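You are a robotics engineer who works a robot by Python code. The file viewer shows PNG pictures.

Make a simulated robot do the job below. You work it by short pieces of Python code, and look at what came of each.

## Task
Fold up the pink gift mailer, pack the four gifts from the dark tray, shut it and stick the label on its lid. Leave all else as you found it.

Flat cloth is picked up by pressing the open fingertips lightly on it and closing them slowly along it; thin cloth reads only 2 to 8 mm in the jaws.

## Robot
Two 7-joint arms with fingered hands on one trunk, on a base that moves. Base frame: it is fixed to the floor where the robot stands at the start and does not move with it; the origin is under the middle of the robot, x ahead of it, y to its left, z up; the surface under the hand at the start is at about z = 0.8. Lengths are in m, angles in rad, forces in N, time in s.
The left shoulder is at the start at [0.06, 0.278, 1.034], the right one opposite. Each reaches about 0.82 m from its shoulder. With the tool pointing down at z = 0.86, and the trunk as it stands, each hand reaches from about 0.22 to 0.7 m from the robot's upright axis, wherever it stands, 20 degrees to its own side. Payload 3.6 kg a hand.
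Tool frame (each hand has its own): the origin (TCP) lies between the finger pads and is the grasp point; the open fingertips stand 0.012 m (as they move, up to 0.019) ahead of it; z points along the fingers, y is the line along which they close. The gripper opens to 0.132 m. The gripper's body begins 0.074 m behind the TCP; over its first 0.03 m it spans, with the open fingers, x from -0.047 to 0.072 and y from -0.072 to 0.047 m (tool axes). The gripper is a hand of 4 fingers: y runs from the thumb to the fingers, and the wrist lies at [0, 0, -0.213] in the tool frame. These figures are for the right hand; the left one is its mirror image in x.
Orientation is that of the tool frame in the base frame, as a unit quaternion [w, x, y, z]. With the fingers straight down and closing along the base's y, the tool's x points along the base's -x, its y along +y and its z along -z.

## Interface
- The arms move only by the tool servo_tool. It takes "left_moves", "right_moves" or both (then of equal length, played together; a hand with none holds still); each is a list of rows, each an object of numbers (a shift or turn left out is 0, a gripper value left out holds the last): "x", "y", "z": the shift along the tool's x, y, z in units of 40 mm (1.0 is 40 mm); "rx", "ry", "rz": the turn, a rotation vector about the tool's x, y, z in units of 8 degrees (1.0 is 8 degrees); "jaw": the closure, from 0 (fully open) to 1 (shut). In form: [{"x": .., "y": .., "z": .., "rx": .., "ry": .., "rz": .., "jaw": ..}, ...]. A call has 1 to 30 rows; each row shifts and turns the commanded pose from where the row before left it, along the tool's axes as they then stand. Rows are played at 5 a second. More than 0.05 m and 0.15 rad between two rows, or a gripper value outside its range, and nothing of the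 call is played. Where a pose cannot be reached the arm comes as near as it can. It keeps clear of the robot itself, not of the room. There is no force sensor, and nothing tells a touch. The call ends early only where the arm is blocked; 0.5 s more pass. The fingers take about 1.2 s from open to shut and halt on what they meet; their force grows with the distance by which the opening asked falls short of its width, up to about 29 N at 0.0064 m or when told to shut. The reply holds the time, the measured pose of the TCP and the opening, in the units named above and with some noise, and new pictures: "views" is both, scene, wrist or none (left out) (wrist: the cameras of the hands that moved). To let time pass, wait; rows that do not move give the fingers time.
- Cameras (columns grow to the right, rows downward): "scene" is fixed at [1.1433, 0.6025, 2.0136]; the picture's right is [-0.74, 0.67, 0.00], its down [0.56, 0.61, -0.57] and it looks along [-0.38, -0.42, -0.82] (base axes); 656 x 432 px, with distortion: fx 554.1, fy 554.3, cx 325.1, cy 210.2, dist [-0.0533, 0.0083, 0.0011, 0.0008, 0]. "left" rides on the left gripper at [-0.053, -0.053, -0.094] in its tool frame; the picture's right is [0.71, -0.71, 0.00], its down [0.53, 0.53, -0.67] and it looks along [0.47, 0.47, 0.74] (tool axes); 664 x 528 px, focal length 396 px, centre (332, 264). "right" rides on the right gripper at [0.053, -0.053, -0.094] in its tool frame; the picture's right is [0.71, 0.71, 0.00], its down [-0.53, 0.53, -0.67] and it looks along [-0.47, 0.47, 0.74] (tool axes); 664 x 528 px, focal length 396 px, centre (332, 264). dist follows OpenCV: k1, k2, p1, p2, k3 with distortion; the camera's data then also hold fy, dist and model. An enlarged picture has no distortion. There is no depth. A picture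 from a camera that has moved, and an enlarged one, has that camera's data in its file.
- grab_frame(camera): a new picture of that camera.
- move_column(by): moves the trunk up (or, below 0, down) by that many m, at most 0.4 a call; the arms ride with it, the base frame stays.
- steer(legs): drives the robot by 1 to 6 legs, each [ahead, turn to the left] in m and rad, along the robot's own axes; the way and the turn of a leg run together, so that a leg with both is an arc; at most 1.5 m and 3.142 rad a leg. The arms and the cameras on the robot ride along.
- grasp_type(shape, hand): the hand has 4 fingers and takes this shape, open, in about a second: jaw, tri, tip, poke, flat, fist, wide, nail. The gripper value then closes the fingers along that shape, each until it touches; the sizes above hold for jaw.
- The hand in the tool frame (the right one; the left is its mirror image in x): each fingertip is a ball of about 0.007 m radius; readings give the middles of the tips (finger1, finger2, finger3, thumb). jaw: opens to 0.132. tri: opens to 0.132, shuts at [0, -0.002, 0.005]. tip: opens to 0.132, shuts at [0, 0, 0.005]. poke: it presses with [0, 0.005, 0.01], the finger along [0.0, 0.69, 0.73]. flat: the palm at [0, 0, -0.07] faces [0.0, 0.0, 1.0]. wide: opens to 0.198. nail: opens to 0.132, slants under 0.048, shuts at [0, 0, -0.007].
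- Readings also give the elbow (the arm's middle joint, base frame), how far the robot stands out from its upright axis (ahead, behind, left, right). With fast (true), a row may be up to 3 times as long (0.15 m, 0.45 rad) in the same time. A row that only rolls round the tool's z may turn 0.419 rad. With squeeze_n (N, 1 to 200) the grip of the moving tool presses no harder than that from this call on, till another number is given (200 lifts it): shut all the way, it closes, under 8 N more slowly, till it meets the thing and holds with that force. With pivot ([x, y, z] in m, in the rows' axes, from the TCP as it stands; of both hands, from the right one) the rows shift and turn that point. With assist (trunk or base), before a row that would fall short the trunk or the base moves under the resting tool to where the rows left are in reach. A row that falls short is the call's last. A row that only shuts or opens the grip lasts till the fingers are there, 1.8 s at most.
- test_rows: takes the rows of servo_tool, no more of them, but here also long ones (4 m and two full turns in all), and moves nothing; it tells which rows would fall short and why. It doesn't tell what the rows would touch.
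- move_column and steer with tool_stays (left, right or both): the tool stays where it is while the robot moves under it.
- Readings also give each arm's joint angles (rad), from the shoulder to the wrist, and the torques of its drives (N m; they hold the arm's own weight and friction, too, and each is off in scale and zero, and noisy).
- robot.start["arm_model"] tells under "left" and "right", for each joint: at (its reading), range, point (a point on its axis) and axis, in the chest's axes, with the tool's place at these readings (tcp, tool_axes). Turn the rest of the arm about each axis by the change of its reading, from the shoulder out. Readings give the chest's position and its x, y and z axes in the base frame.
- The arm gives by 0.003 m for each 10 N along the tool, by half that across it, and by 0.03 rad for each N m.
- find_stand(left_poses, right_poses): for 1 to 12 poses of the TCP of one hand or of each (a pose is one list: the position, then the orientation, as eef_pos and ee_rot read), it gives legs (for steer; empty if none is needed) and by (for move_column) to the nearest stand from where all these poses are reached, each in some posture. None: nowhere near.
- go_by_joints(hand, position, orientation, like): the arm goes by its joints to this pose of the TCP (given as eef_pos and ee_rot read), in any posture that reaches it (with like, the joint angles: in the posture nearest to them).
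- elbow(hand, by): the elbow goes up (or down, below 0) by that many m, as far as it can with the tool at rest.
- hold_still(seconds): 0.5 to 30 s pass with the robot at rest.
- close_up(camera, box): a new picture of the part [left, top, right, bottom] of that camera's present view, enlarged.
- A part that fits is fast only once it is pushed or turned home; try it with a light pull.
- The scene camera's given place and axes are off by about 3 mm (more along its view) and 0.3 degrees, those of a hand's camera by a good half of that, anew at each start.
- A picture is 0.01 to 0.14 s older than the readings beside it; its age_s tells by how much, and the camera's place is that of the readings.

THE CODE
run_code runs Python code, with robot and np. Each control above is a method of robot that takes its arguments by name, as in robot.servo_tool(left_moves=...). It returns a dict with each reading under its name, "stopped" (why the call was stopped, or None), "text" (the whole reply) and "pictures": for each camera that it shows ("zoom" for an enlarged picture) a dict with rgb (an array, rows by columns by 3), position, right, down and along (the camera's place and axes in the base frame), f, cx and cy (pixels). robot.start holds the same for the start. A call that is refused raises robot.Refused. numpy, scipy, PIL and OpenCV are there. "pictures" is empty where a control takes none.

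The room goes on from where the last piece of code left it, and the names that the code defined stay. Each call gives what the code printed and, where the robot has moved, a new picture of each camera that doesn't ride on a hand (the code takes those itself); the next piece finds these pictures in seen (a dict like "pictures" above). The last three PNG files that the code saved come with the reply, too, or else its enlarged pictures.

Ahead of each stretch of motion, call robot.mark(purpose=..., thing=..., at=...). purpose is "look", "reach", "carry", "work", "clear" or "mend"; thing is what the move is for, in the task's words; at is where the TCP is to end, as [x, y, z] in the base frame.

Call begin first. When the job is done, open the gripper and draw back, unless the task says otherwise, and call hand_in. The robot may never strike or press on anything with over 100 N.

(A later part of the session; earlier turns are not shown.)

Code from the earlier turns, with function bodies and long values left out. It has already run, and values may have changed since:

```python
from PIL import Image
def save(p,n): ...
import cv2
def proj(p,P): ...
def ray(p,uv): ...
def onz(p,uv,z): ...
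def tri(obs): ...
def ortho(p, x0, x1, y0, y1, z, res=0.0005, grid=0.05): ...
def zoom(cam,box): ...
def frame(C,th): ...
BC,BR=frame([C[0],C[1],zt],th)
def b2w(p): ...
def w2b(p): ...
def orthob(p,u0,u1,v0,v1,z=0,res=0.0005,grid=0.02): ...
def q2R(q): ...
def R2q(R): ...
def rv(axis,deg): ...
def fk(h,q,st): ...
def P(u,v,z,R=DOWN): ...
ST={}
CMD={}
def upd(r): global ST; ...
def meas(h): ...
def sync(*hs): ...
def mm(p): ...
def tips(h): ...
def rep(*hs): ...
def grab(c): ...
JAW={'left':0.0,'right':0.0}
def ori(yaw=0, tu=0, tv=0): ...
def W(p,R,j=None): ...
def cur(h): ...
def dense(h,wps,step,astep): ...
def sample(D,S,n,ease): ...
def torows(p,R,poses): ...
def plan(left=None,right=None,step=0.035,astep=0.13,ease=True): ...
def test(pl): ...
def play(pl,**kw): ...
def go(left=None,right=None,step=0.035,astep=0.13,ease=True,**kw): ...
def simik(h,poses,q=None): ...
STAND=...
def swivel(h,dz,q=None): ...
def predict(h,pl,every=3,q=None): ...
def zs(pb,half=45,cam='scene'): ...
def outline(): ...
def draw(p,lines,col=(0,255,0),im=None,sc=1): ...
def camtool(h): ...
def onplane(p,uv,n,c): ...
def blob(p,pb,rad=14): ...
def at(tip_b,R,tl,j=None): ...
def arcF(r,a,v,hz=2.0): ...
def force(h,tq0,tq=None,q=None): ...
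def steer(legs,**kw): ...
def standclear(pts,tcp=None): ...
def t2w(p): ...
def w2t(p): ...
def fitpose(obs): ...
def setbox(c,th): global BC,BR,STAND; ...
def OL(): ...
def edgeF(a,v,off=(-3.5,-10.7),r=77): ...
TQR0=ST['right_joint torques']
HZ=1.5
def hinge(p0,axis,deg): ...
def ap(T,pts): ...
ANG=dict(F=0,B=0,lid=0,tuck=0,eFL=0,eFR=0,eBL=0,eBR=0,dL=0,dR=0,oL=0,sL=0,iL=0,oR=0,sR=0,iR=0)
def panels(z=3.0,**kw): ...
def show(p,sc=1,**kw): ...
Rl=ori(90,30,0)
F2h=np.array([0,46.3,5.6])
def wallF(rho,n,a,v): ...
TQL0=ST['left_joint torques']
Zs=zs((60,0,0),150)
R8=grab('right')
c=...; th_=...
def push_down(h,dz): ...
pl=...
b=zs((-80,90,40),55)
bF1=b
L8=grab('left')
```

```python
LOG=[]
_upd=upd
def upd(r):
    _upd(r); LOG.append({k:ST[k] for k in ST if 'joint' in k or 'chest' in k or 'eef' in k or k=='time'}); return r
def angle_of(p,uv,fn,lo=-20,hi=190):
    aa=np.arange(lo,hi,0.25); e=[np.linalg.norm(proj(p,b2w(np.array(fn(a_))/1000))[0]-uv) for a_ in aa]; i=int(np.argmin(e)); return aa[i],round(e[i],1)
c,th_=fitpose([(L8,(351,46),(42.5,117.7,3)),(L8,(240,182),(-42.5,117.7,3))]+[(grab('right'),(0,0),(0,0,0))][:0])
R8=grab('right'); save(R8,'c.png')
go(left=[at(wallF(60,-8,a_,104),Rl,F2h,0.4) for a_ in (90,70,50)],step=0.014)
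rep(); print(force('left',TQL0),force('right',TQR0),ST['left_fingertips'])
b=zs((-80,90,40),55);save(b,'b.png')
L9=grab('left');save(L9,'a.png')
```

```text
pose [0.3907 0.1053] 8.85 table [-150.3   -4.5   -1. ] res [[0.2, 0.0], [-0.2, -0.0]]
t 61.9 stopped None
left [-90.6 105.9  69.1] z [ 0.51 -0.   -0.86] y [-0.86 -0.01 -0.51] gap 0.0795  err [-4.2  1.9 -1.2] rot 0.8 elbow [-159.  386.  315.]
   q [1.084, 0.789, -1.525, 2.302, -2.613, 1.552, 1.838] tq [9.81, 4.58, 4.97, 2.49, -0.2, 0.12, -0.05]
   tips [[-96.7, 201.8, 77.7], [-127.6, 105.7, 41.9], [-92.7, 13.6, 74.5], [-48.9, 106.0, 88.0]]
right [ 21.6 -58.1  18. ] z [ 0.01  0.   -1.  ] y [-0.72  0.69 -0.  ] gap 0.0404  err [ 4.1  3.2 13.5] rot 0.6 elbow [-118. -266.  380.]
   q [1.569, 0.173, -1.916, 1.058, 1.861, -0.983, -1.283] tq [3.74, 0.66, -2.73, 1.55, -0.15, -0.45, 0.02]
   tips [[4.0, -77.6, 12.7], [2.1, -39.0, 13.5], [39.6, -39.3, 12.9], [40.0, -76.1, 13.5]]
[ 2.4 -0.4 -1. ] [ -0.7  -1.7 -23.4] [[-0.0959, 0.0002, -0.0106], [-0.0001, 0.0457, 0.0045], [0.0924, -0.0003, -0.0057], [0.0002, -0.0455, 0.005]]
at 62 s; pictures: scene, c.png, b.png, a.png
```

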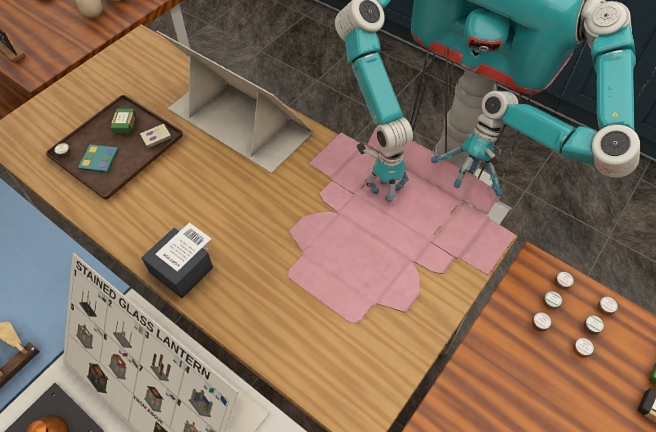

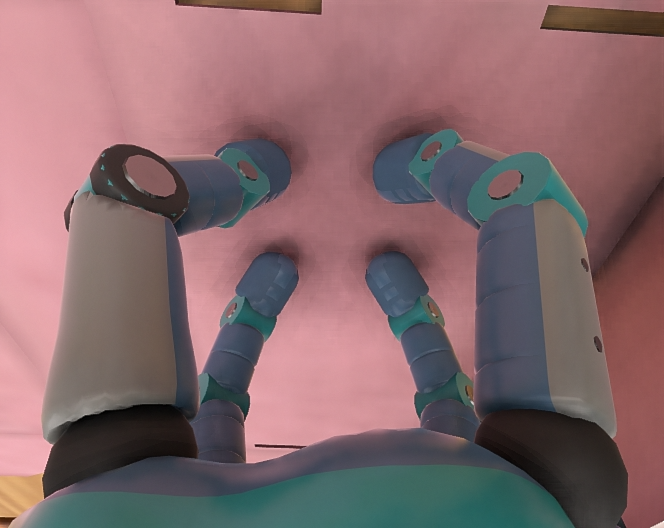

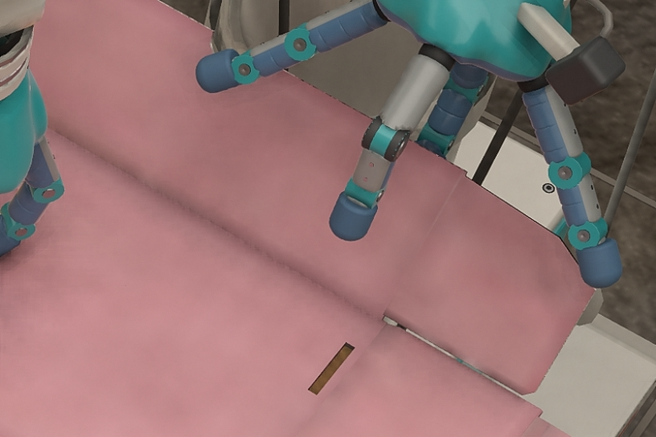

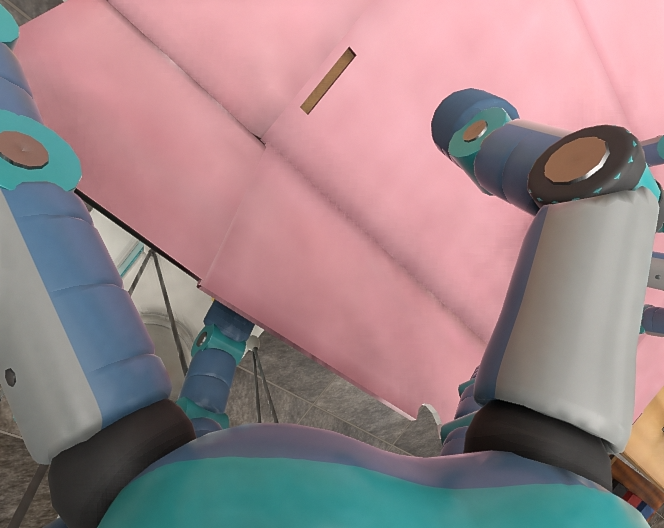

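```python
R9=grab('right'); save(R9,'c.png')
c,th_=fitpose([(L9,(328.5,80.5),(-42.5,117.7,3)),(R8,(321,15),(26,-115.7,3)),(R8,(175,6),(59,-115.7,3)),(R8,(540,29),(-26,-115.7,3))])
setbox(c,th_)
print('now',angle_of(L9,(200,288),lambda a_:wallF(78.5,1.5,a_,121)),angle_of(b,(465,172),lambda a_:wallF(78.5,1.5,a_,121)))
print('pushed',angle_of(L8,(213,268),lambda a_:wallF(78.5,1.5,a_,121)),angle_of(bF1,(399,240),lambda a_:wallF(78.5,1.5,a_,121)))
t=tips('left')[1]; print(t,np.hypot(t[0]+79,t[2]-1.5),np.degrees(np.arctan2(t[2]-1.5,-79-t[0])))
a=zs(t,70,'left');save(a,'a.png')
```

```text
pose [0.3901 0.1077] 8.73 table [-150.4   -2.    -1. ] res [[-0.7, 1.4], [0.6, -0.4], [0.4, -0.6], [-0.2, -0.4]]
now (np.float64(46.75), np.float64(8.5)) (np.float64(44.25), np.float64(1.7))
pushed (np.float64(96.5), np.float64(2.0)) (np.float64(98.0), np.float64(2.1))
[-134.4   98.3   41.9] 68.56617241759963 36.10109727259102
at 62 s; pictures: c.png, a.png
```

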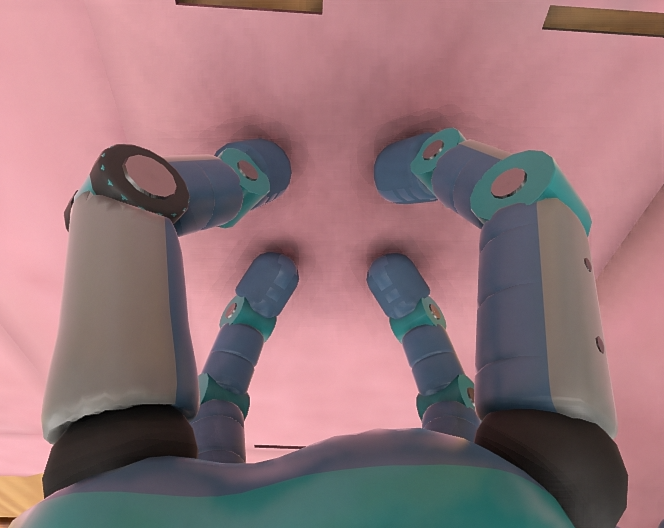

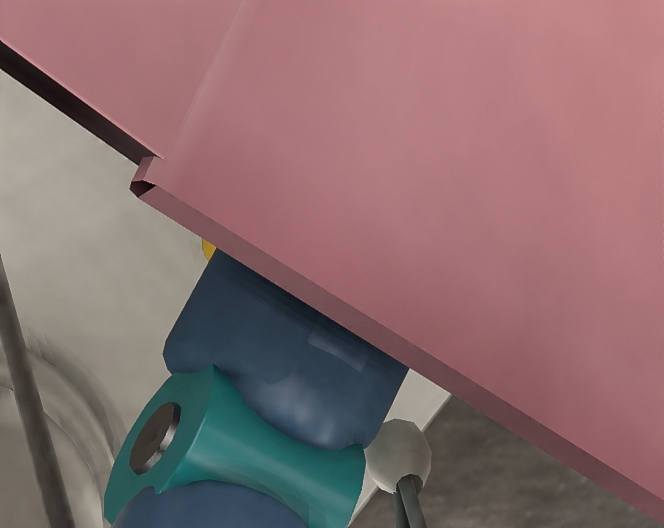

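```python
robot.mark(purpose='clear',thing='front wall of the pink gift mailer',at=list(at(wallF(66,-10,22,90),Rl,F2h)[0]))
go(left=[at(wallF(66,-10,a_,v_),Rl,F2h,0.4) for a_,v_ in ((35,94),(22,90))],step=0.014)
t=tips('left')[1]; print(t,np.hypot(t[0]+79,t[2]-1.5),np.degrees(np.arctan2(t[2]-1.5,-79-t[0])),ST['left_joint torques'])
b=zs((-80,90,40),55);Image.fromarray(draw(b,[[wallF(78.5,1.5,a_,-121),wallF(78.5,1.5,a_,121)] for a_ in(20,30,40,50)],sc=2)).save('b.png')
L9=grab('left');save(L9,'a.png')
```

```text
[-145.6   91.1   16.8] 68.33483738182157 12.938056317186453 [9.15, 4.92, 4.9, 2.74, -0.11, 0.05, -0.03]
at 63 s; pictures: scene, b.png, a.png
```

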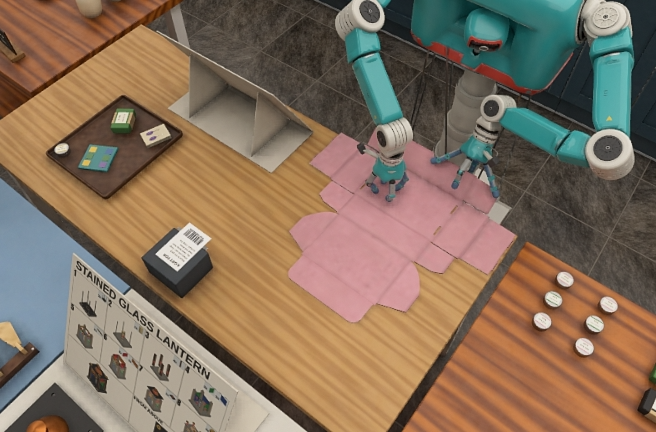

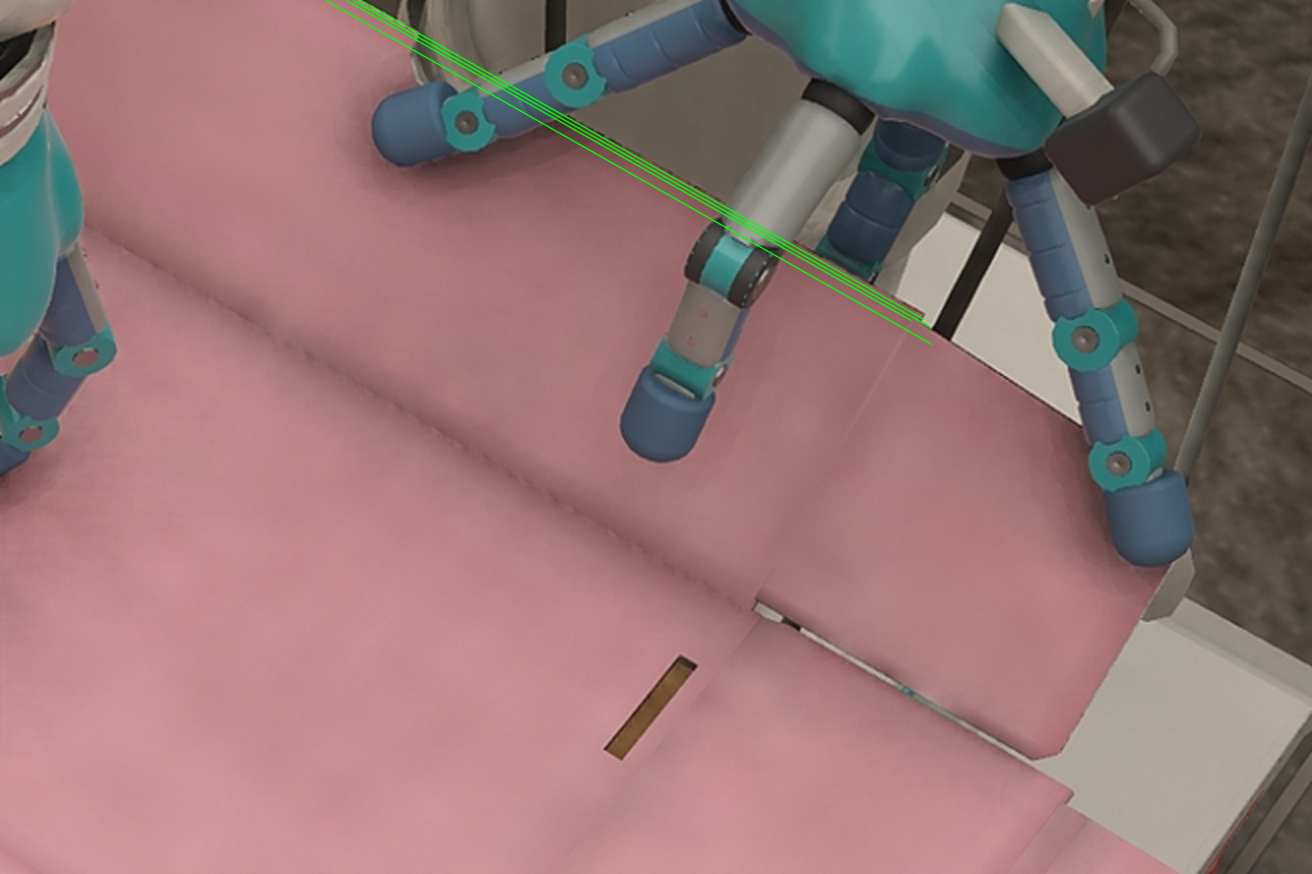

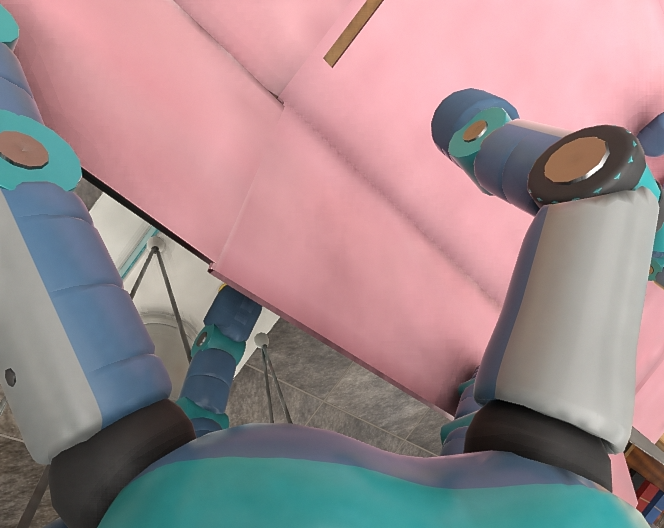

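```python
X,e=tri([(L9,(212,270)),(b,(922/2,316/2))]); X=mm(X); print(X,e,np.hypot(X[0]+79,X[2]-1.5),np.degrees(np.arctan2(X[2]-1.5,-79-X[0])))
print(angle_of(L9,(212,270),lambda a_:wallF(78.5,1.5,a_,121)))
Image.fromarray(draw(L9,[[wallF(78.5,1.5,a_,-121),wallF(78.5,1.5,a_,121),wallF(0,1.5,a_,121)] for a_ in(20,30,40,50)],sc=2)).save('b.png')
print(tips('left'))
```

```text
[-133.6  120.9   59.7] [0.0010262642279870854, 0.0010262642279870793] 79.80225560721952 46.827968244305005
(np.float64(45.0), np.float64(7.1))
[[-115.1  187.4   52.6]
 [-145.6   91.1   16.8]
 [-110.4   -0.9   49.5]
 [ -66.9   91.8   62.9]]
at 63 s; pictures: b.png
```

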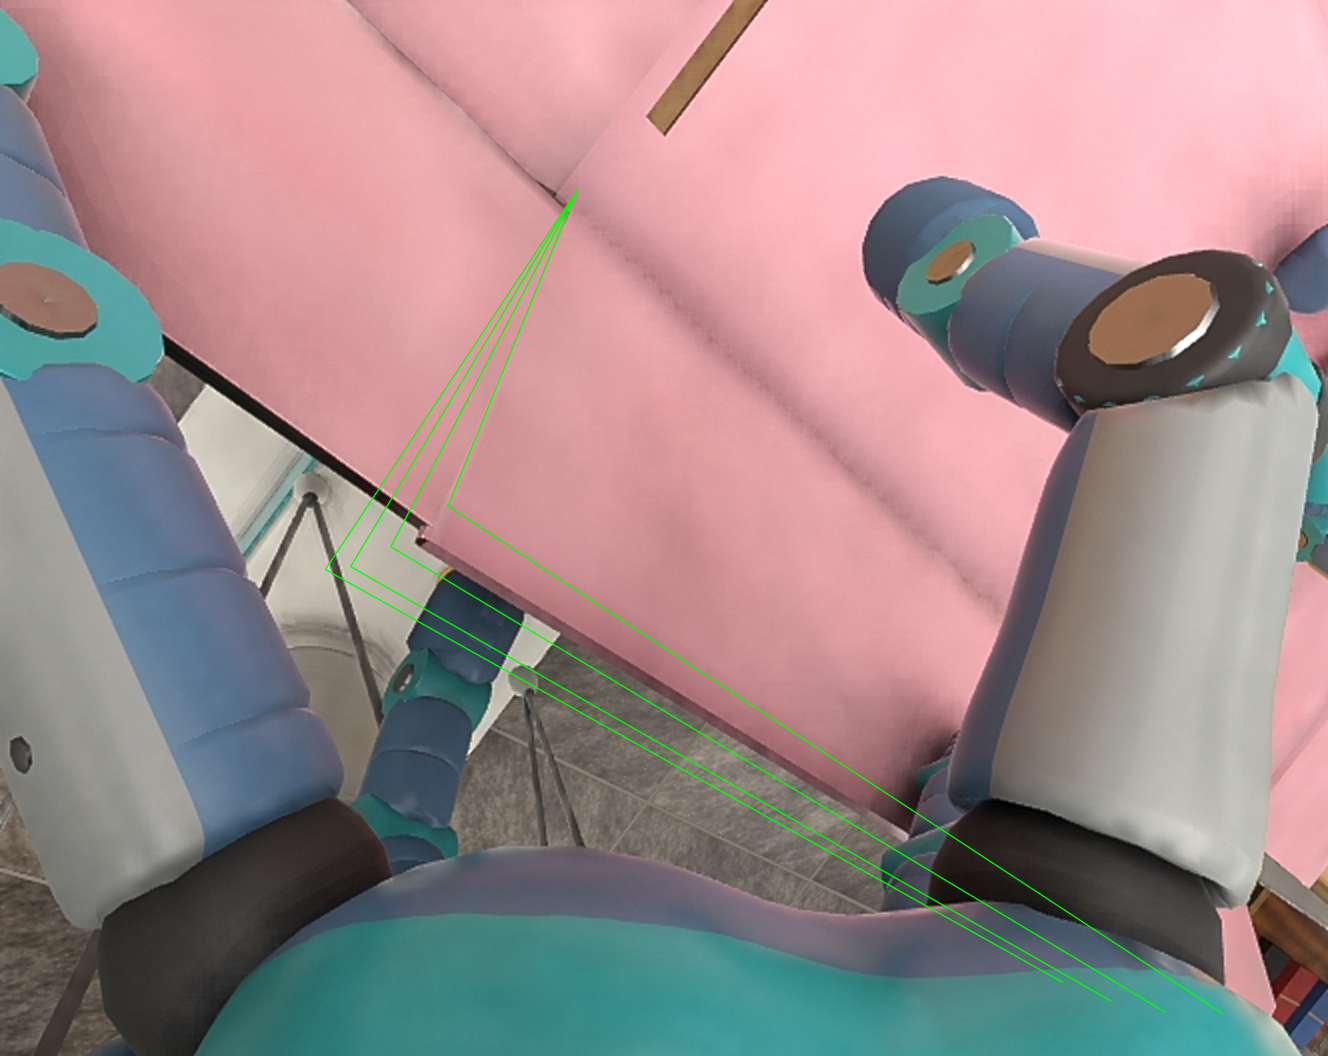

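```python
def oriy(yaw,tilt,head):
    # hand yawed by 'yaw', fingers leaning by 'tilt' toward heading 'head' (deg from +u)
    return ori(yaw,tilt*np.cos(np.radians(head)),tilt*np.sin(np.radians(head)))
robot.mark(purpose='work',thing='hold down the floor of the pink gift mailer',at=list(b2w([0.042,-0.048,0.018])))
p0,_=cur('right')
go(right=[W((p0[0],p0[1],23),ori(45)),W((40,-48,23),ori(45)),W((40,-48,14),ori(45)),W((40,-48,2.5),ori(45))],step=0.012)
print(force('right',TQR0))
robot.mark(purpose='work',thing='fold up the front wall of the pink gift mailer',at=list(at(wallF(60,-3,135,80),oriy(62,30,-28),F2h)[0]))
wp=[at(wallF(rho,n,a_,v_),oriy(90+y,30,y),F2h,0.4) for rho,n,a_,v_,y in ((66,-9,42,82,0),(67,-7,65,80,0),(66,-5,85,80,-3),(64,-3,102,80,-10),(62,-3,118,80,-19),(60,-3,135,80,-28))]
pl=plan(left=wp,step=0.012); test(pl); play(pl)
rep(); print(force('left',TQL0),force('right',TQR0),ST['left_fingertips'])
b=zs((-40,90,40),60);Image.fromarray(show(b,2,F=135)).save('b.png')
L9=grab('left');R9=grab('right');Image.fromarray(np.hstack([show(L9,1,F=135),show(R9,1,F=135)])).save('a.png')
```

```text
[  7.    6.9 -29.6]
left 14 rows: every row is in reach
t 68.4 stopped None
left [-11.   65.5  78.7] z [ 0.45 -0.23 -0.86] y [-0.76  0.41 -0.51] gap 0.0796  err [-5.3  3.   4.7] rot 0.5 elbow [-170.  383.  357.]
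   q [1.213, 0.846, -1.52, 2.018, -2.395, 1.021, 1.169] tq [11.74, 5.17, 6.68, -0.97, -0.66, -0.02, -0.18]
   tips [[28.9, 152.8, 88.1], [-43.7, 83.0, 51.7], [-56.6, -15.0, 83.4], [25.7, 45.7, 97.5]]
right [ 45.  -46.3  16.7] z [ 0.01  0.01 -1.  ] y [-0.71  0.71 -0.  ] gap 0.0385  err [ 5.   1.7 14.2] rot 0.6 elbow [-120. -244.  362.]
   q [1.531, 0.065, -1.89, 0.799, 1.922, -1.054, -1.377] tq [0.9, -0.39, -3.01, 2.0, -0.06, -0.8, -0.09]
   tips [[27.1, -65.2, 11.4], [25.1, -26.7, 10.0], [63.1, -27.7, 11.8], [63.1, -64.9, 10.8]]
[ 9.7 -2.2 -2.4] [ -2.   -2.3 -26.9] [[-0.0959, 0.0002, -0.0106], [-0.0001, 0.0457, 0.0045], [0.0924, -0.0003, -0.0057], [0.0002, -0.0455, 0.005]]
at 68 s; pictures: scene, b.png, a.png
```

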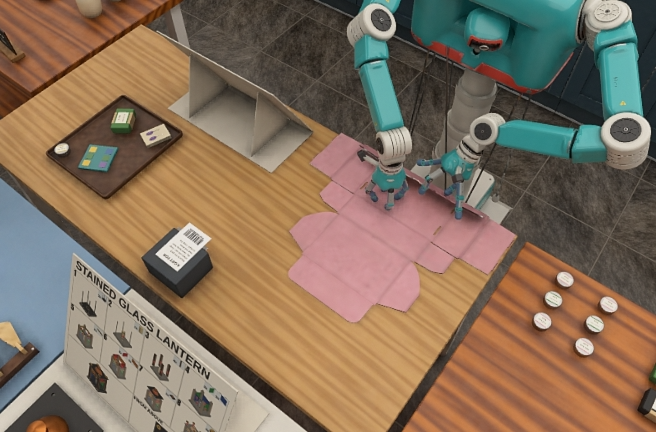

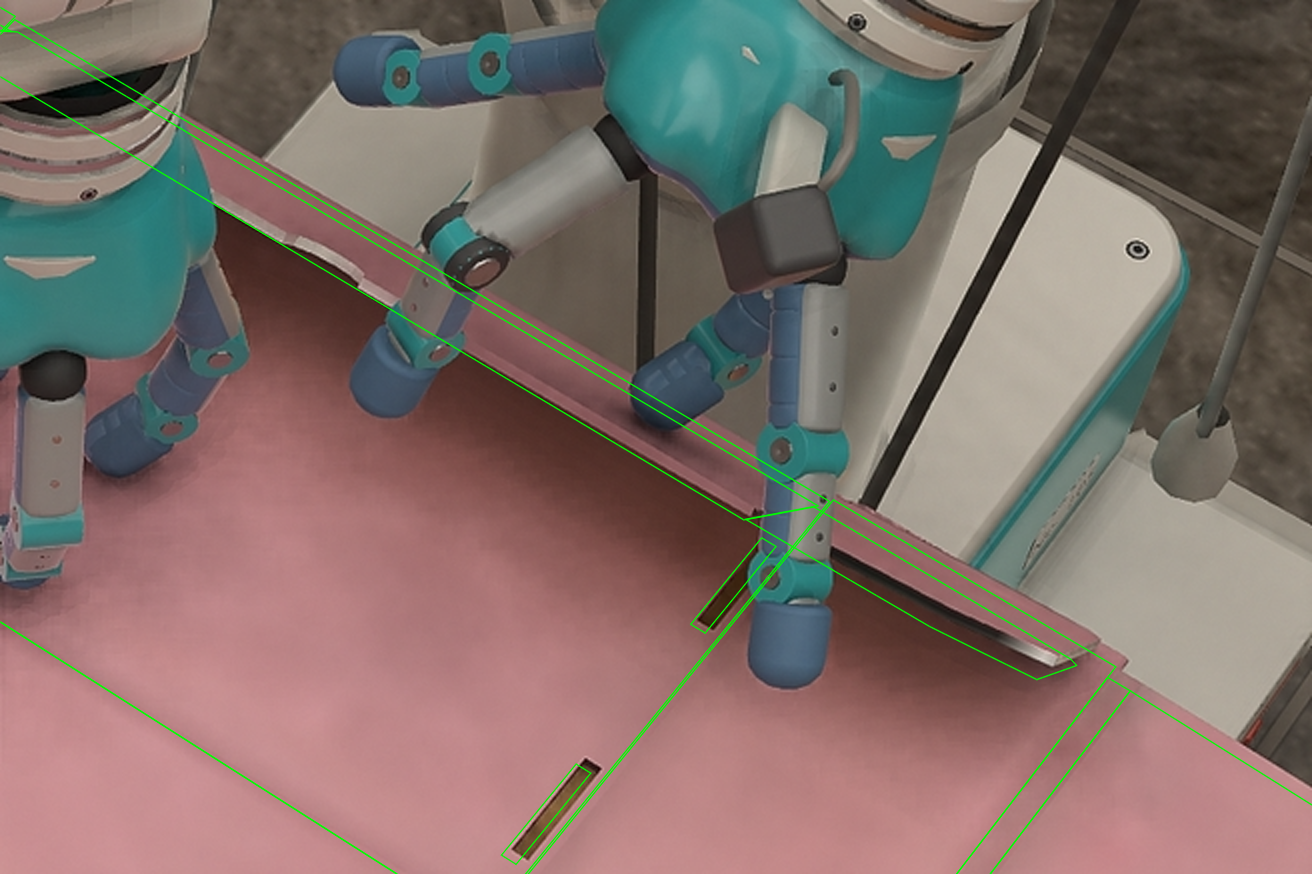

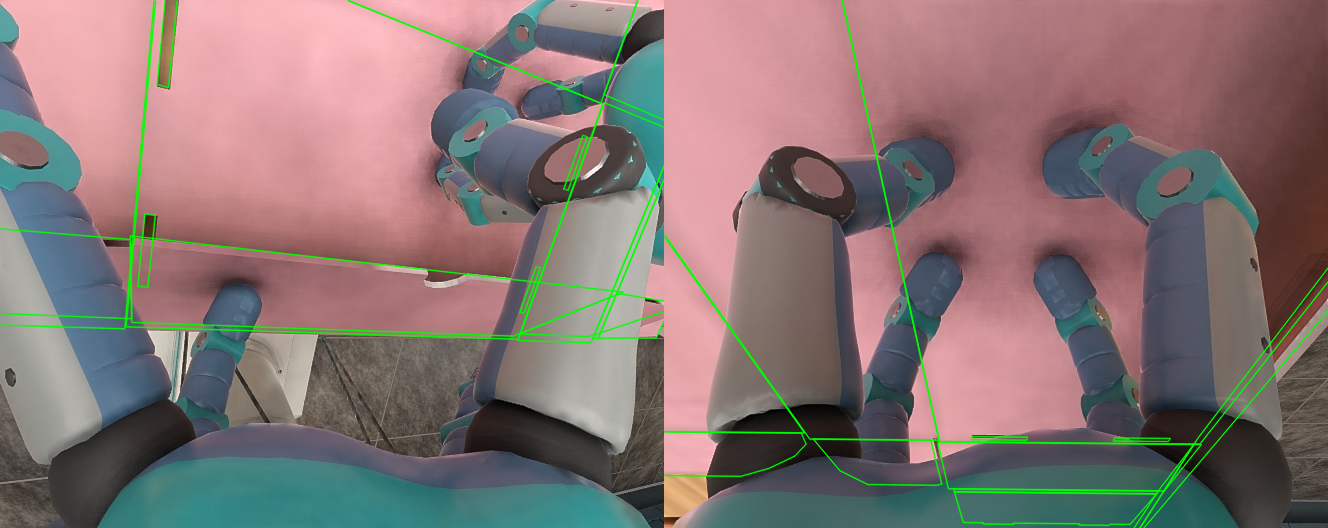

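```python
Rl=oriy(62,30,-28)
robot.mark(purpose='clear',thing='front wall of the pink gift mailer',at=list(at((-118,80,64),Rl,F2h)[0]))
go(left=[at(wallF(62,-6,112,80),Rl,F2h,0.4),at(wallF(64,-8,90,80),Rl,F2h,0.4),at((-118,80,64),Rl,F2h,0.4)],step=0.016)
rep('left')
b=zs((-60,90,40),60);Image.fromarray(show(b,2,F=83)).save('b.png')
L9=grab('left');Image.fromarray(draw(L9,[[wallF(78.5,1.5,a_,-121),wallF(78.5,1.5,a_,121),wallF(0,1.5,a_,121)] for a_ in(60,70,80,90)],sc=2)).save('a.png')
```

```text
t 70.5 stopped None
left [-89.5  63.5  92.4] z [ 0.46 -0.23 -0.86] y [-0.76  0.4  -0.51] gap 0.0792  err [-4.5  1.   0.4] rot 1.0 elbow [-175.  391.  351.]
   q [1.185, 0.883, -1.539, 2.316, -2.529, 1.211, 1.365] tq [9.14, 5.0, 5.45, 1.56, -0.21, -0.1, -0.07]
   tips [[-49.7, 150.8, 102.1], [-122.0, 81.0, 65.1], [-135.1, -17.0, 96.8], [-52.9, 43.7, 111.5]]
at 71 s; pictures: scene, b.png, a.png
```

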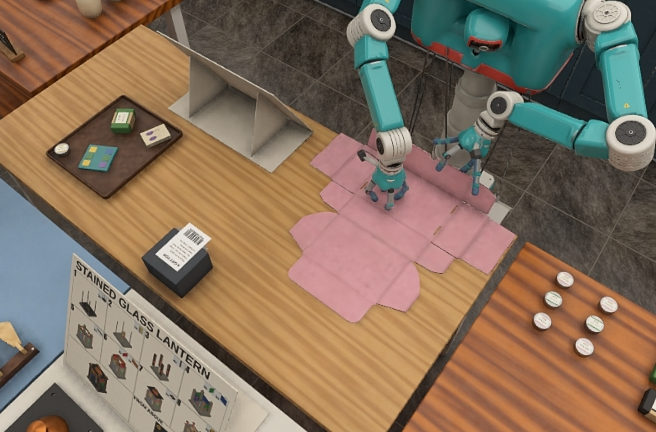

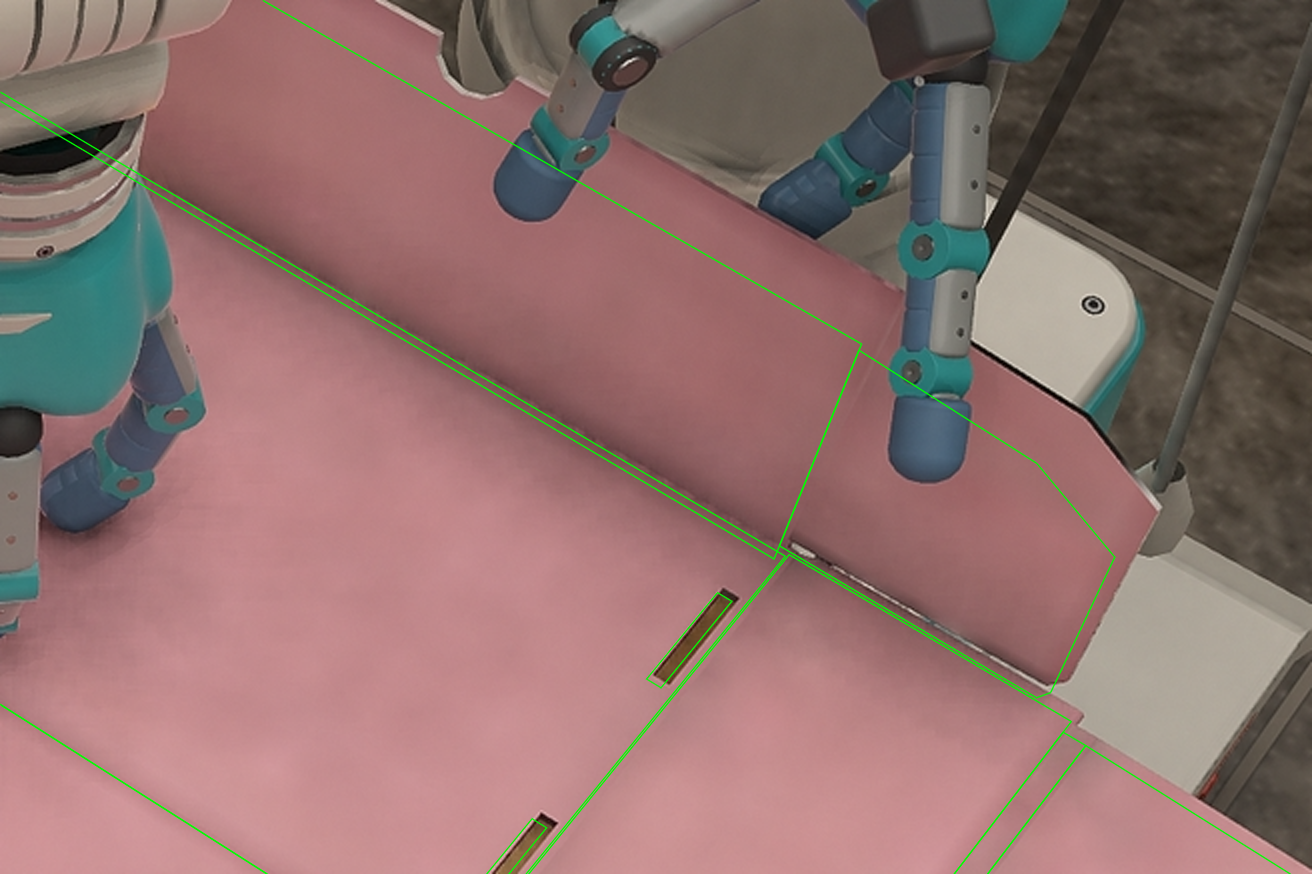

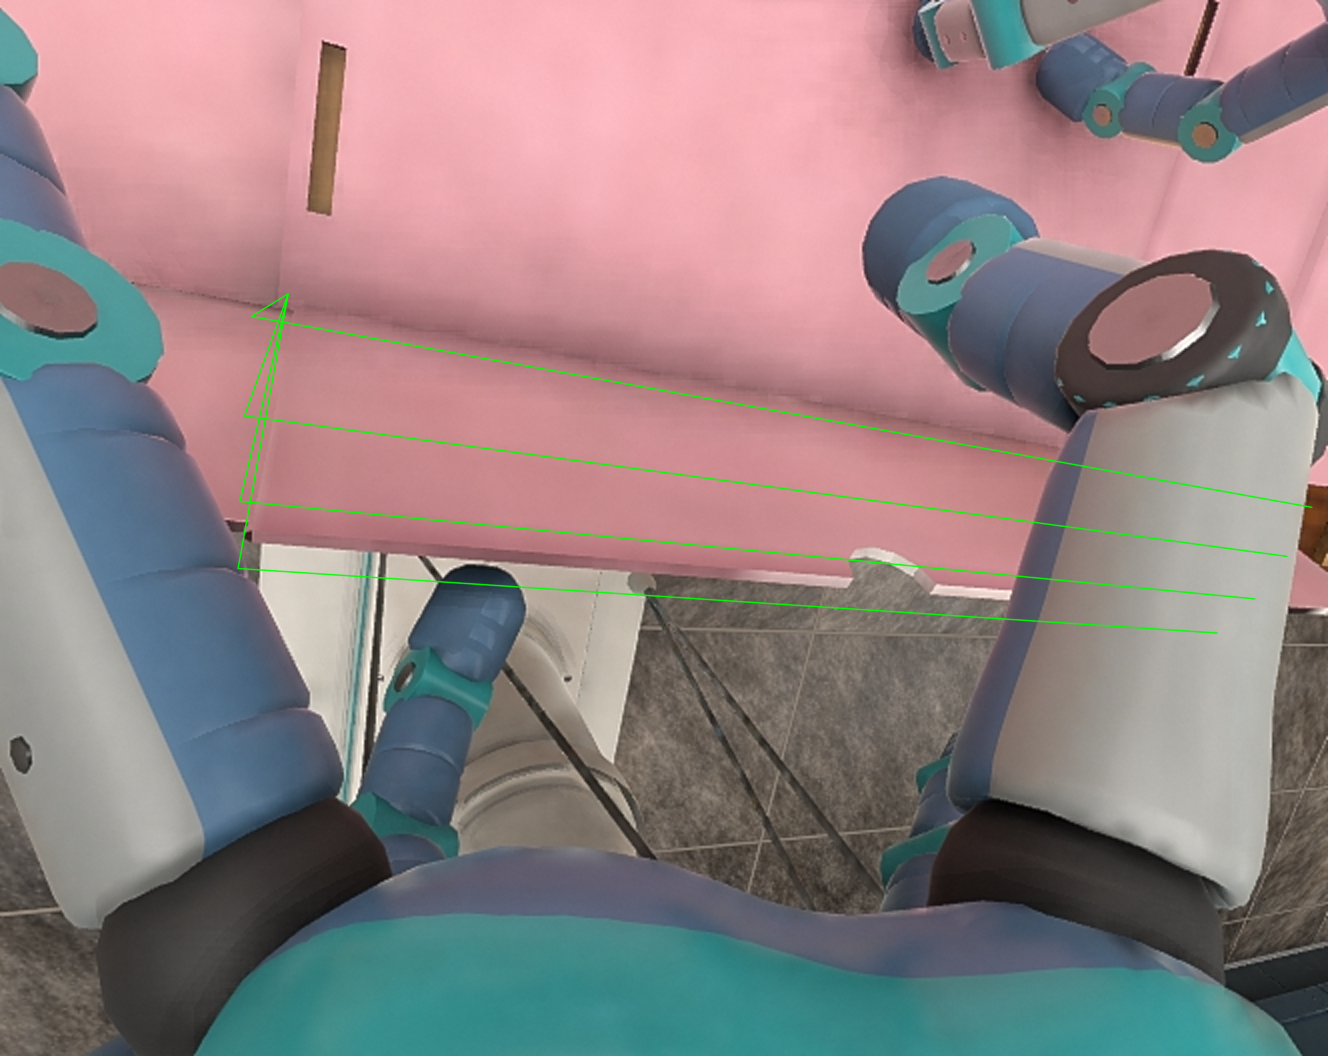

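```python
ANG['F']=66
robot.mark(purpose='reach',thing='back wall of the pink gift mailer',at=list(b2w([0.16,0.17,0.03])))
go(left=[at((-122,85,100),Rl,F2h,0.4),W((-20,190,140),ori(45,15,-25),0.0)])
upd(robot.grasp_type(shape='poke',hand='left')); JAW['left']=0
print(ST['left_fingertips'],ST['left_finger_gap']); rep('left')
b=zs((-30,210,170),55);save(b,'b.png')
L9=grab('left');save(L9,'a.png')
```

```text
[[-0.0177, 0.0002, -0.0247], [-0.0001, 0.0178, -0.0249], [0.018, -0.0006, -0.0235], [0.0002, -0.0011, 0.0055]] 0.0001
t 74.2 stopped None
left [-24.3 192.3 140.6] z [ 0.26 -0.42 -0.87] y [-0.64  0.6  -0.48] gap 0.0001  err [-4.3  2.3  0.6] rot 0.7 elbow [-259.  477.  442.]
   q [1.312, 1.347, -1.583, 2.033, -1.571, 0.646, 0.119] tq [9.3, 5.79, 6.52, -0.08, 0.08, -0.28, -0.04]
   tips [[-18.1, 214.8, 160.0], [-42.2, 213.4, 153.7], [-43.1, 189.5, 163.3], [-22.3, 189.2, 136.4]]
at 74 s; pictures: scene, b.png, a.png
```

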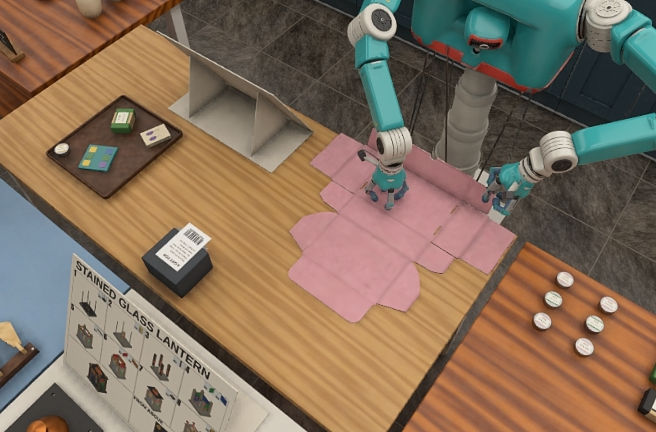

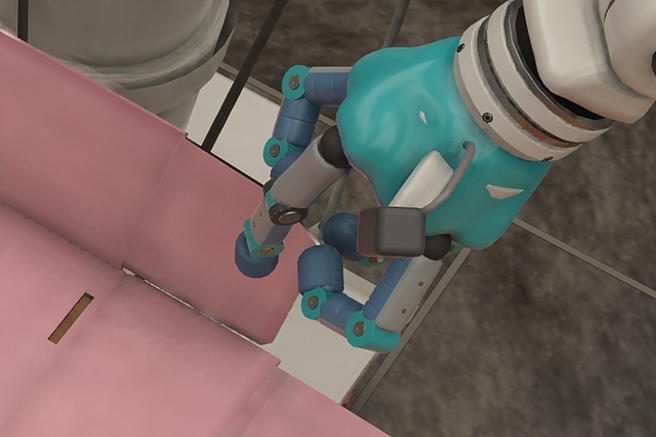

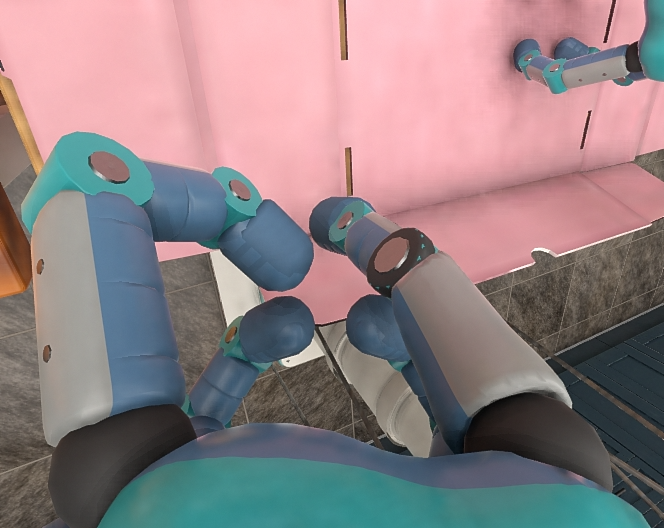

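```python
PK=np.array([0,-1.1,5.5])
wp=[at((-125,100,115),ori(-60,30,-10),PK),at((-135,80,70),ori(-90,38,0),PK),at(wallF(66,-16,66,78),ori(-90,38,0),PK)]
pl=plan(left=wp,astep=0.14); test(pl); predict('left',pl,4)
```

```text
left 21 rows: every row is in reach
0 [-24. 187. 139.] elbow [-252.  472.  443.] q [ 1.32  1.31 -1.59  2.02 -1.59  0.67  0.08] err 0 stand 653
4 [-54. 162. 134.] elbow [-236.  459.  448.] q [ 1.38  1.26 -1.65  2.17 -1.91  0.77 -0.04] err 0 stand 620
8 [-83. 138. 128.] elbow [-213.  438.  446.] q [ 1.43  1.16 -1.72  2.33 -2.22  0.93 -0.18] err 0 stand 596
12 [-113.  113.  123.] elbow [-183.  406.  439.] q [ 1.47  1.02 -1.82  2.46 -2.5   1.12 -0.36] err 0 stand 586
16 [-132.   92.   99.] elbow [-141.  335.  421.] q [ 1.51  0.75 -1.97  2.46 -2.67  1.38 -0.57] err 0 stand 563
20 [-123.   78.   60.] elbow [-124.  273.  397.] q [ 1.51  0.52 -2.09  2.32 -2.71  1.48 -0.71] err 0 stand 527
20 [-123.   78.   60.] elbow [-124.  273.  397.] q [ 1.51  0.52 -2.09  2.32 -2.71  1.48 -0.71] err 0 stand 527
at 74 s; pictures: scene
```

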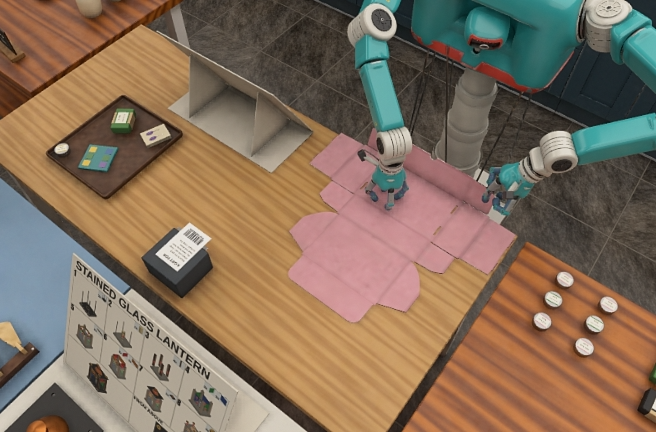

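```python
MCP=np.array([37.,-95]);L1,L2_,L3_=61.,28.6,17.6
def ik2(tip,ang):
    # tip (r,z), distal slant inward (deg) -> MCP,PIP,DIP,tip in the finger's plane
    tip=np.array(tip,float); a=np.radians(ang); dip=tip-L3_*np.array([-np.sin(a),np.cos(a)])
    d=dip-MCP; L=min(np.linalg.norm(d),L1+L2_-1e-6); d=d/np.linalg.norm(d)
    x=(L*L+L1*L1-L2_*L2_)/(2*L); hh=np.sqrt(max(L1*L1-x*x,0)); pip=MCP+d*x+np.array([d[1],-d[0]])*hh
    return np.array([MCP,pip,dip,tip])
def jawr(j): return 7+66*(1-j)
def fingers2d(shape,j):
    r=jawr(j); J=ik2((r,5.2),(64-r)*0.78); side=ik2((95,-8),-30)
    if shape=='jaw': return [J]*4
    if shape=='tip': return [side,J,side,J]
    if shape=='nail': N=ik2((r,-6.7),70) if r<=31 else J; return [side,N,side,N]
    if shape=='poke': c=ik2((18,-24.5),115); return [c,c,c,ik2((1,5.5),44)]
    if shape=='flat': return [ik2((37,12),0)]*4
    if shape=='wide': return [ik2((105,-19),-38)]*4
_hc={}
def handmodel(h,shape,j):
    key=(h,shape,round(j,2))
    if key in _hc: return _hc[key]
    sg=1 if h=='right' else -1; S=[];T=[]
    for k,(e,F) in enumerate(zip([(sg,0),(0,1),(-sg,0),(0,-1)],fingers2d(shape,j))):
        for i,(n,r) in enumerate(((8,8.),(5,7.6),(3,7.3))):
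            for t in (np.arange(n)+1)/n:
                q=F[i]+(F[i+1]-F[i])*t
                if q[1]<-78: continue
                S.append((e[0]*q[0],e[1]*q[0],q[1],9. if(i==0 and t==1) else r)); T.append('f%d%s'%(k,'pmd'[i]) if not(i==2 and t==1) else 'f%dT'%k)
    for z,rr,r in((-86,33,14),(-102,31,16),(-120,22,18),(-140,16,19),(-160,16,19)):
        for a in np.arange(8)*np.pi/4: S.append((rr*np.cos(a),rr*np.sin(a),z,r));T.append('body')
    S+=[(0,0,-92,22),(0,0,-185,42),(0,0,-213,58),(55*sg,-55,-104,18),(38*sg,-38,-122,10)];T+=['body','wrist','wrist','cam','cam']
    _hc[key]=(np.array(S,float),np.array(T)); return _hc[key]
def spheres(h,shape,j,p,R):
    S,T=handmodel(h,shape,j); return S[:,:3]@R.T+p,S[:,3],T
def polydist(P,poly):
    a=poly[:-1];d=poly[1:]-a; n=np.cross(a-a.mean(0),np.roll(a,-1,0)-a.mean(0)).sum(0); n/=np.linalg.norm(n)
    w=P[:,None,:]-a[None]; t=np.clip((w*d).sum(-1)/(d*d).sum(-1),0,1); de=np.linalg.norm(w-t[...,None]*d,axis=-1).min(1)
    hn=(P-a[0])@n; w2=w-hn[:,None,None]*n; w3=np.roll(w2,-1,1)
    ang=np.arctan2(np.cross(w2,w3)@n,(w2*w3).sum(-1)).sum(1)
    return np.where(np.abs(ang)>3,np.abs(hn),de)
SHAPE={'left':'poke','right':'jaw'}
def edge_u(v): 
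    a,b=mm(t2w((-216,-288,0))),mm(t2w((-223,288,0))); return a[0]+(b[0]-a[0])*(v-a[1])/(b[1]-a[1])
def clear(h,p,R,j,ang={},shape=None,other=True,thr=6,skip=()):
    P,r,T=spheres(h,shape or SHAPE[h],j,np.array(p,float),R); out={}
    def add(k,d):
        for tg in set(T[d<thr]):
            if tg not in skip: out[k+':'+tg]=round(float(d[T==tg].min()),1)
    for k,poly in panels(z=1.5,**ang).items():
        if not k.startswith('slot'): add(k,polydist(P,poly)-r-1.5)
    du=np.maximum(edge_u(P[:,1])-P[:,0],0); add('table',np.hypot(du,np.maximum(P[:,2],0))-r)
    add('stand',np.linalg.norm(P[:,None]-STAND[None],axis=-1).min(1)-r-10)
    if other:
        o='left' if h=='right' else 'right'
        po,Ro,jo=(*cur(o),JAW[o]) if other is True else other
        Q,r2,_=spheres(o,SHAPE[o],jo,np.array(po,float),Ro); add('hand',(np.linalg.norm(P[:,None]-Q[None],axis=-1)-r2).min(1)-r-6)
    return out
def chk(h,pl,angs=None,every=1,**kw):
    n=len(pl[h]); o='left' if h=='right' else 'right'
    for i,(p,R,j) in enumerate(pl[h]):
        if i%every and i<n-1: continue
        oth=(mm(pl[o][i][0]),BR.T@pl[o][i][1],pl[o][i][2]) if o in pl else True
        c=clear(h,mm(p),BR.T@R,j,(angs(i/(n-1)) if callable(angs) else angs or {}),other=oth,**kw)
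        if c: print(i,mm(p).round(),c)
for sh,j in(('jaw',0),('jaw',.6),('jaw',1),('nail',.68),('poke',0)): print(sh,j,fingers2d(sh,j)[1].round().tolist())
chk('left',pl)
def drawhand(p,h,im=None,sc=1):
    if im is None: im=cv2.resize(np.ascontiguousarray(p['rgb']),None,fx=sc,fy=sc)
    pm,Rm=meas(h); P,r,T=spheres(h,SHAPE[h],JAW[h],mm(pm),BR.T@Rm); Pw=b2w(P/1000); uv=proj(p,Pw)*sc; d=(Pw-p['position'])@p['along']
    for q,rr,dd in zip(uv,r,d): cv2.circle(im,tuple(q.round().astype(int)),int(rr/1000*p['f']*sc/dd),(255,255,0),1)
    return im
b=zs((-30,210,190),70); Image.fromarray(drawhand(b,'left',sc=2)).save('a.png')
```

```text
jaw 0 [[37.0, -95.0], [63.0, -40.0], [71.0, -12.0], [73.0, 5.0]]
jaw 0.6 [[37.0, -95.0], [54.0, -36.0], [41.0, -11.0], [33.0, 5.0]]
jaw 1 [[37.0, -95.0], [28.0, -35.0], [19.0, -7.0], [7.0, 5.0]]
nail 0.68 [[37.0, -95.0], [58.0, -38.0], [45.0, -13.0], [28.0, -7.0]]
poke 0 [[37.0, -95.0], [55.0, -37.0], [34.0, -17.0], [18.0, -24.0]]
at 74 s; pictures: a.png
```

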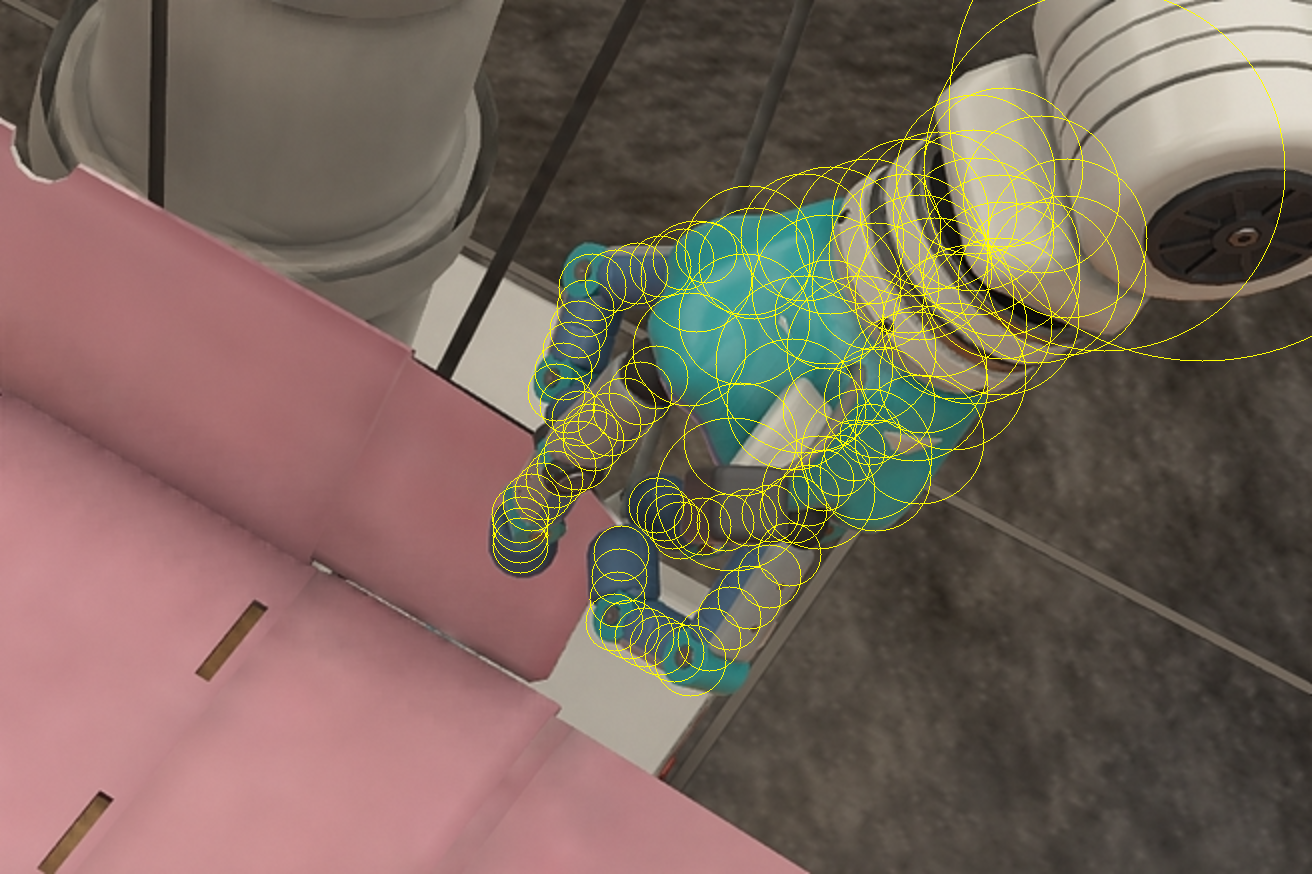

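```python
arc=[(66,-9,70,38),(66,-7,90,38),(64,-5,110,36),(62,-4,130,32),(61,-3,150,26),(60,-3,165,20),(60,-3,176,16)]
for rho,n,a_,t in arc:
    R=ori(-90,t,0); p=wallF(rho,-8.8,a_,80)-R@PK
    print(a_,clear('left',p,R,0,dict(F=a_)))
robot.mark(purpose='reach',thing='front wall of the pink gift mailer',at=list(pl['left'][-1][0]))
play(pl); TQL0=ST['left_joint torques']; print(tips('left')[3])
robot.mark(purpose='work',thing='fold up the front wall of the pink gift mailer',at=list(at(wallF(60,-3,176,80),ori(-90,16,0),PK)[0]))
pl=plan(left=[at(wallF(rho,n,a_,80),ori(-90,t,0),PK) for rho,n,a_,t in arc],step=0.011); test(pl); play(pl)
rep(); print(force('left',TQL0),force('right',TQR0),ST['left_fingertips'][3])
b=zs((-30,90,20),60);Image.fromarray(show(b,2,F=170)).save('b.png')
```

```text
70 {'F:f3d': 5.1, 'F:f3T': -0.1}
90 {'F:f3d': 5.7, 'F:f3T': -0.1}
110 {'F:f3d': 5.7, 'F:f3T': -0.1}
130 {'F:f3d': 5.2, 'F:f3T': -0.0}
150 {'F:f3d': 4.5, 'F:f3T': -0.0}
165 {'F:f3d': 3.9, 'F:f3T': 0.0}
176 {'base:f3T': 4.2, 'F:f3d': 3.3, 'F:f3T': 0.0}
[-124.6   79.2   56.1]
left 15 rows: every row is in reach
t 82.7 stopped None
left [-26.6  81.4  29.2] z [ 0.31 -0.01 -0.95] y [0.95 0.01 0.31] gap 0.0001  err [-6.8  1.4 14.9] rot 2.4 elbow [-118.  254.  464.]
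   q [1.737, 0.522, -2.227, 1.843, -2.105, 0.686, -1.157] tq [6.5, 2.68, 0.89, -6.87, -0.7, -0.46, -0.11]
   tips [[-34.5, 62.1, 55.1], [-16.6, 82.4, 61.0], [-35.3, 101.5, 54.4], [-13.9, 81.7, 43.3]]
right [ 46.  -48.5  16.8] z [ 0.02 -0.   -1.  ] y [-0.7   0.71 -0.02] gap 0.04  err [ 6.  -0.5 14.3] rot 1.3 elbow [-122. -245.  361.]
   q [1.524, 0.063, -1.897, 0.789, 1.911, -1.049, -1.374] tq [2.0, -4.22, 0.46, 3.93, 1.29, -0.43, 0.1]
   tips [[27.7, -66.7, 11.1], [27.4, -30.3, 12.0], [65.8, -28.4, 11.9], [65.4, -67.6, 12.6]]
[ 20.7  -8.5 -28.8] [ -6.9   3.3 -22.2] [0.0, 0.0164, -0.0094]
at 83 s; pictures: scene, b.png
```

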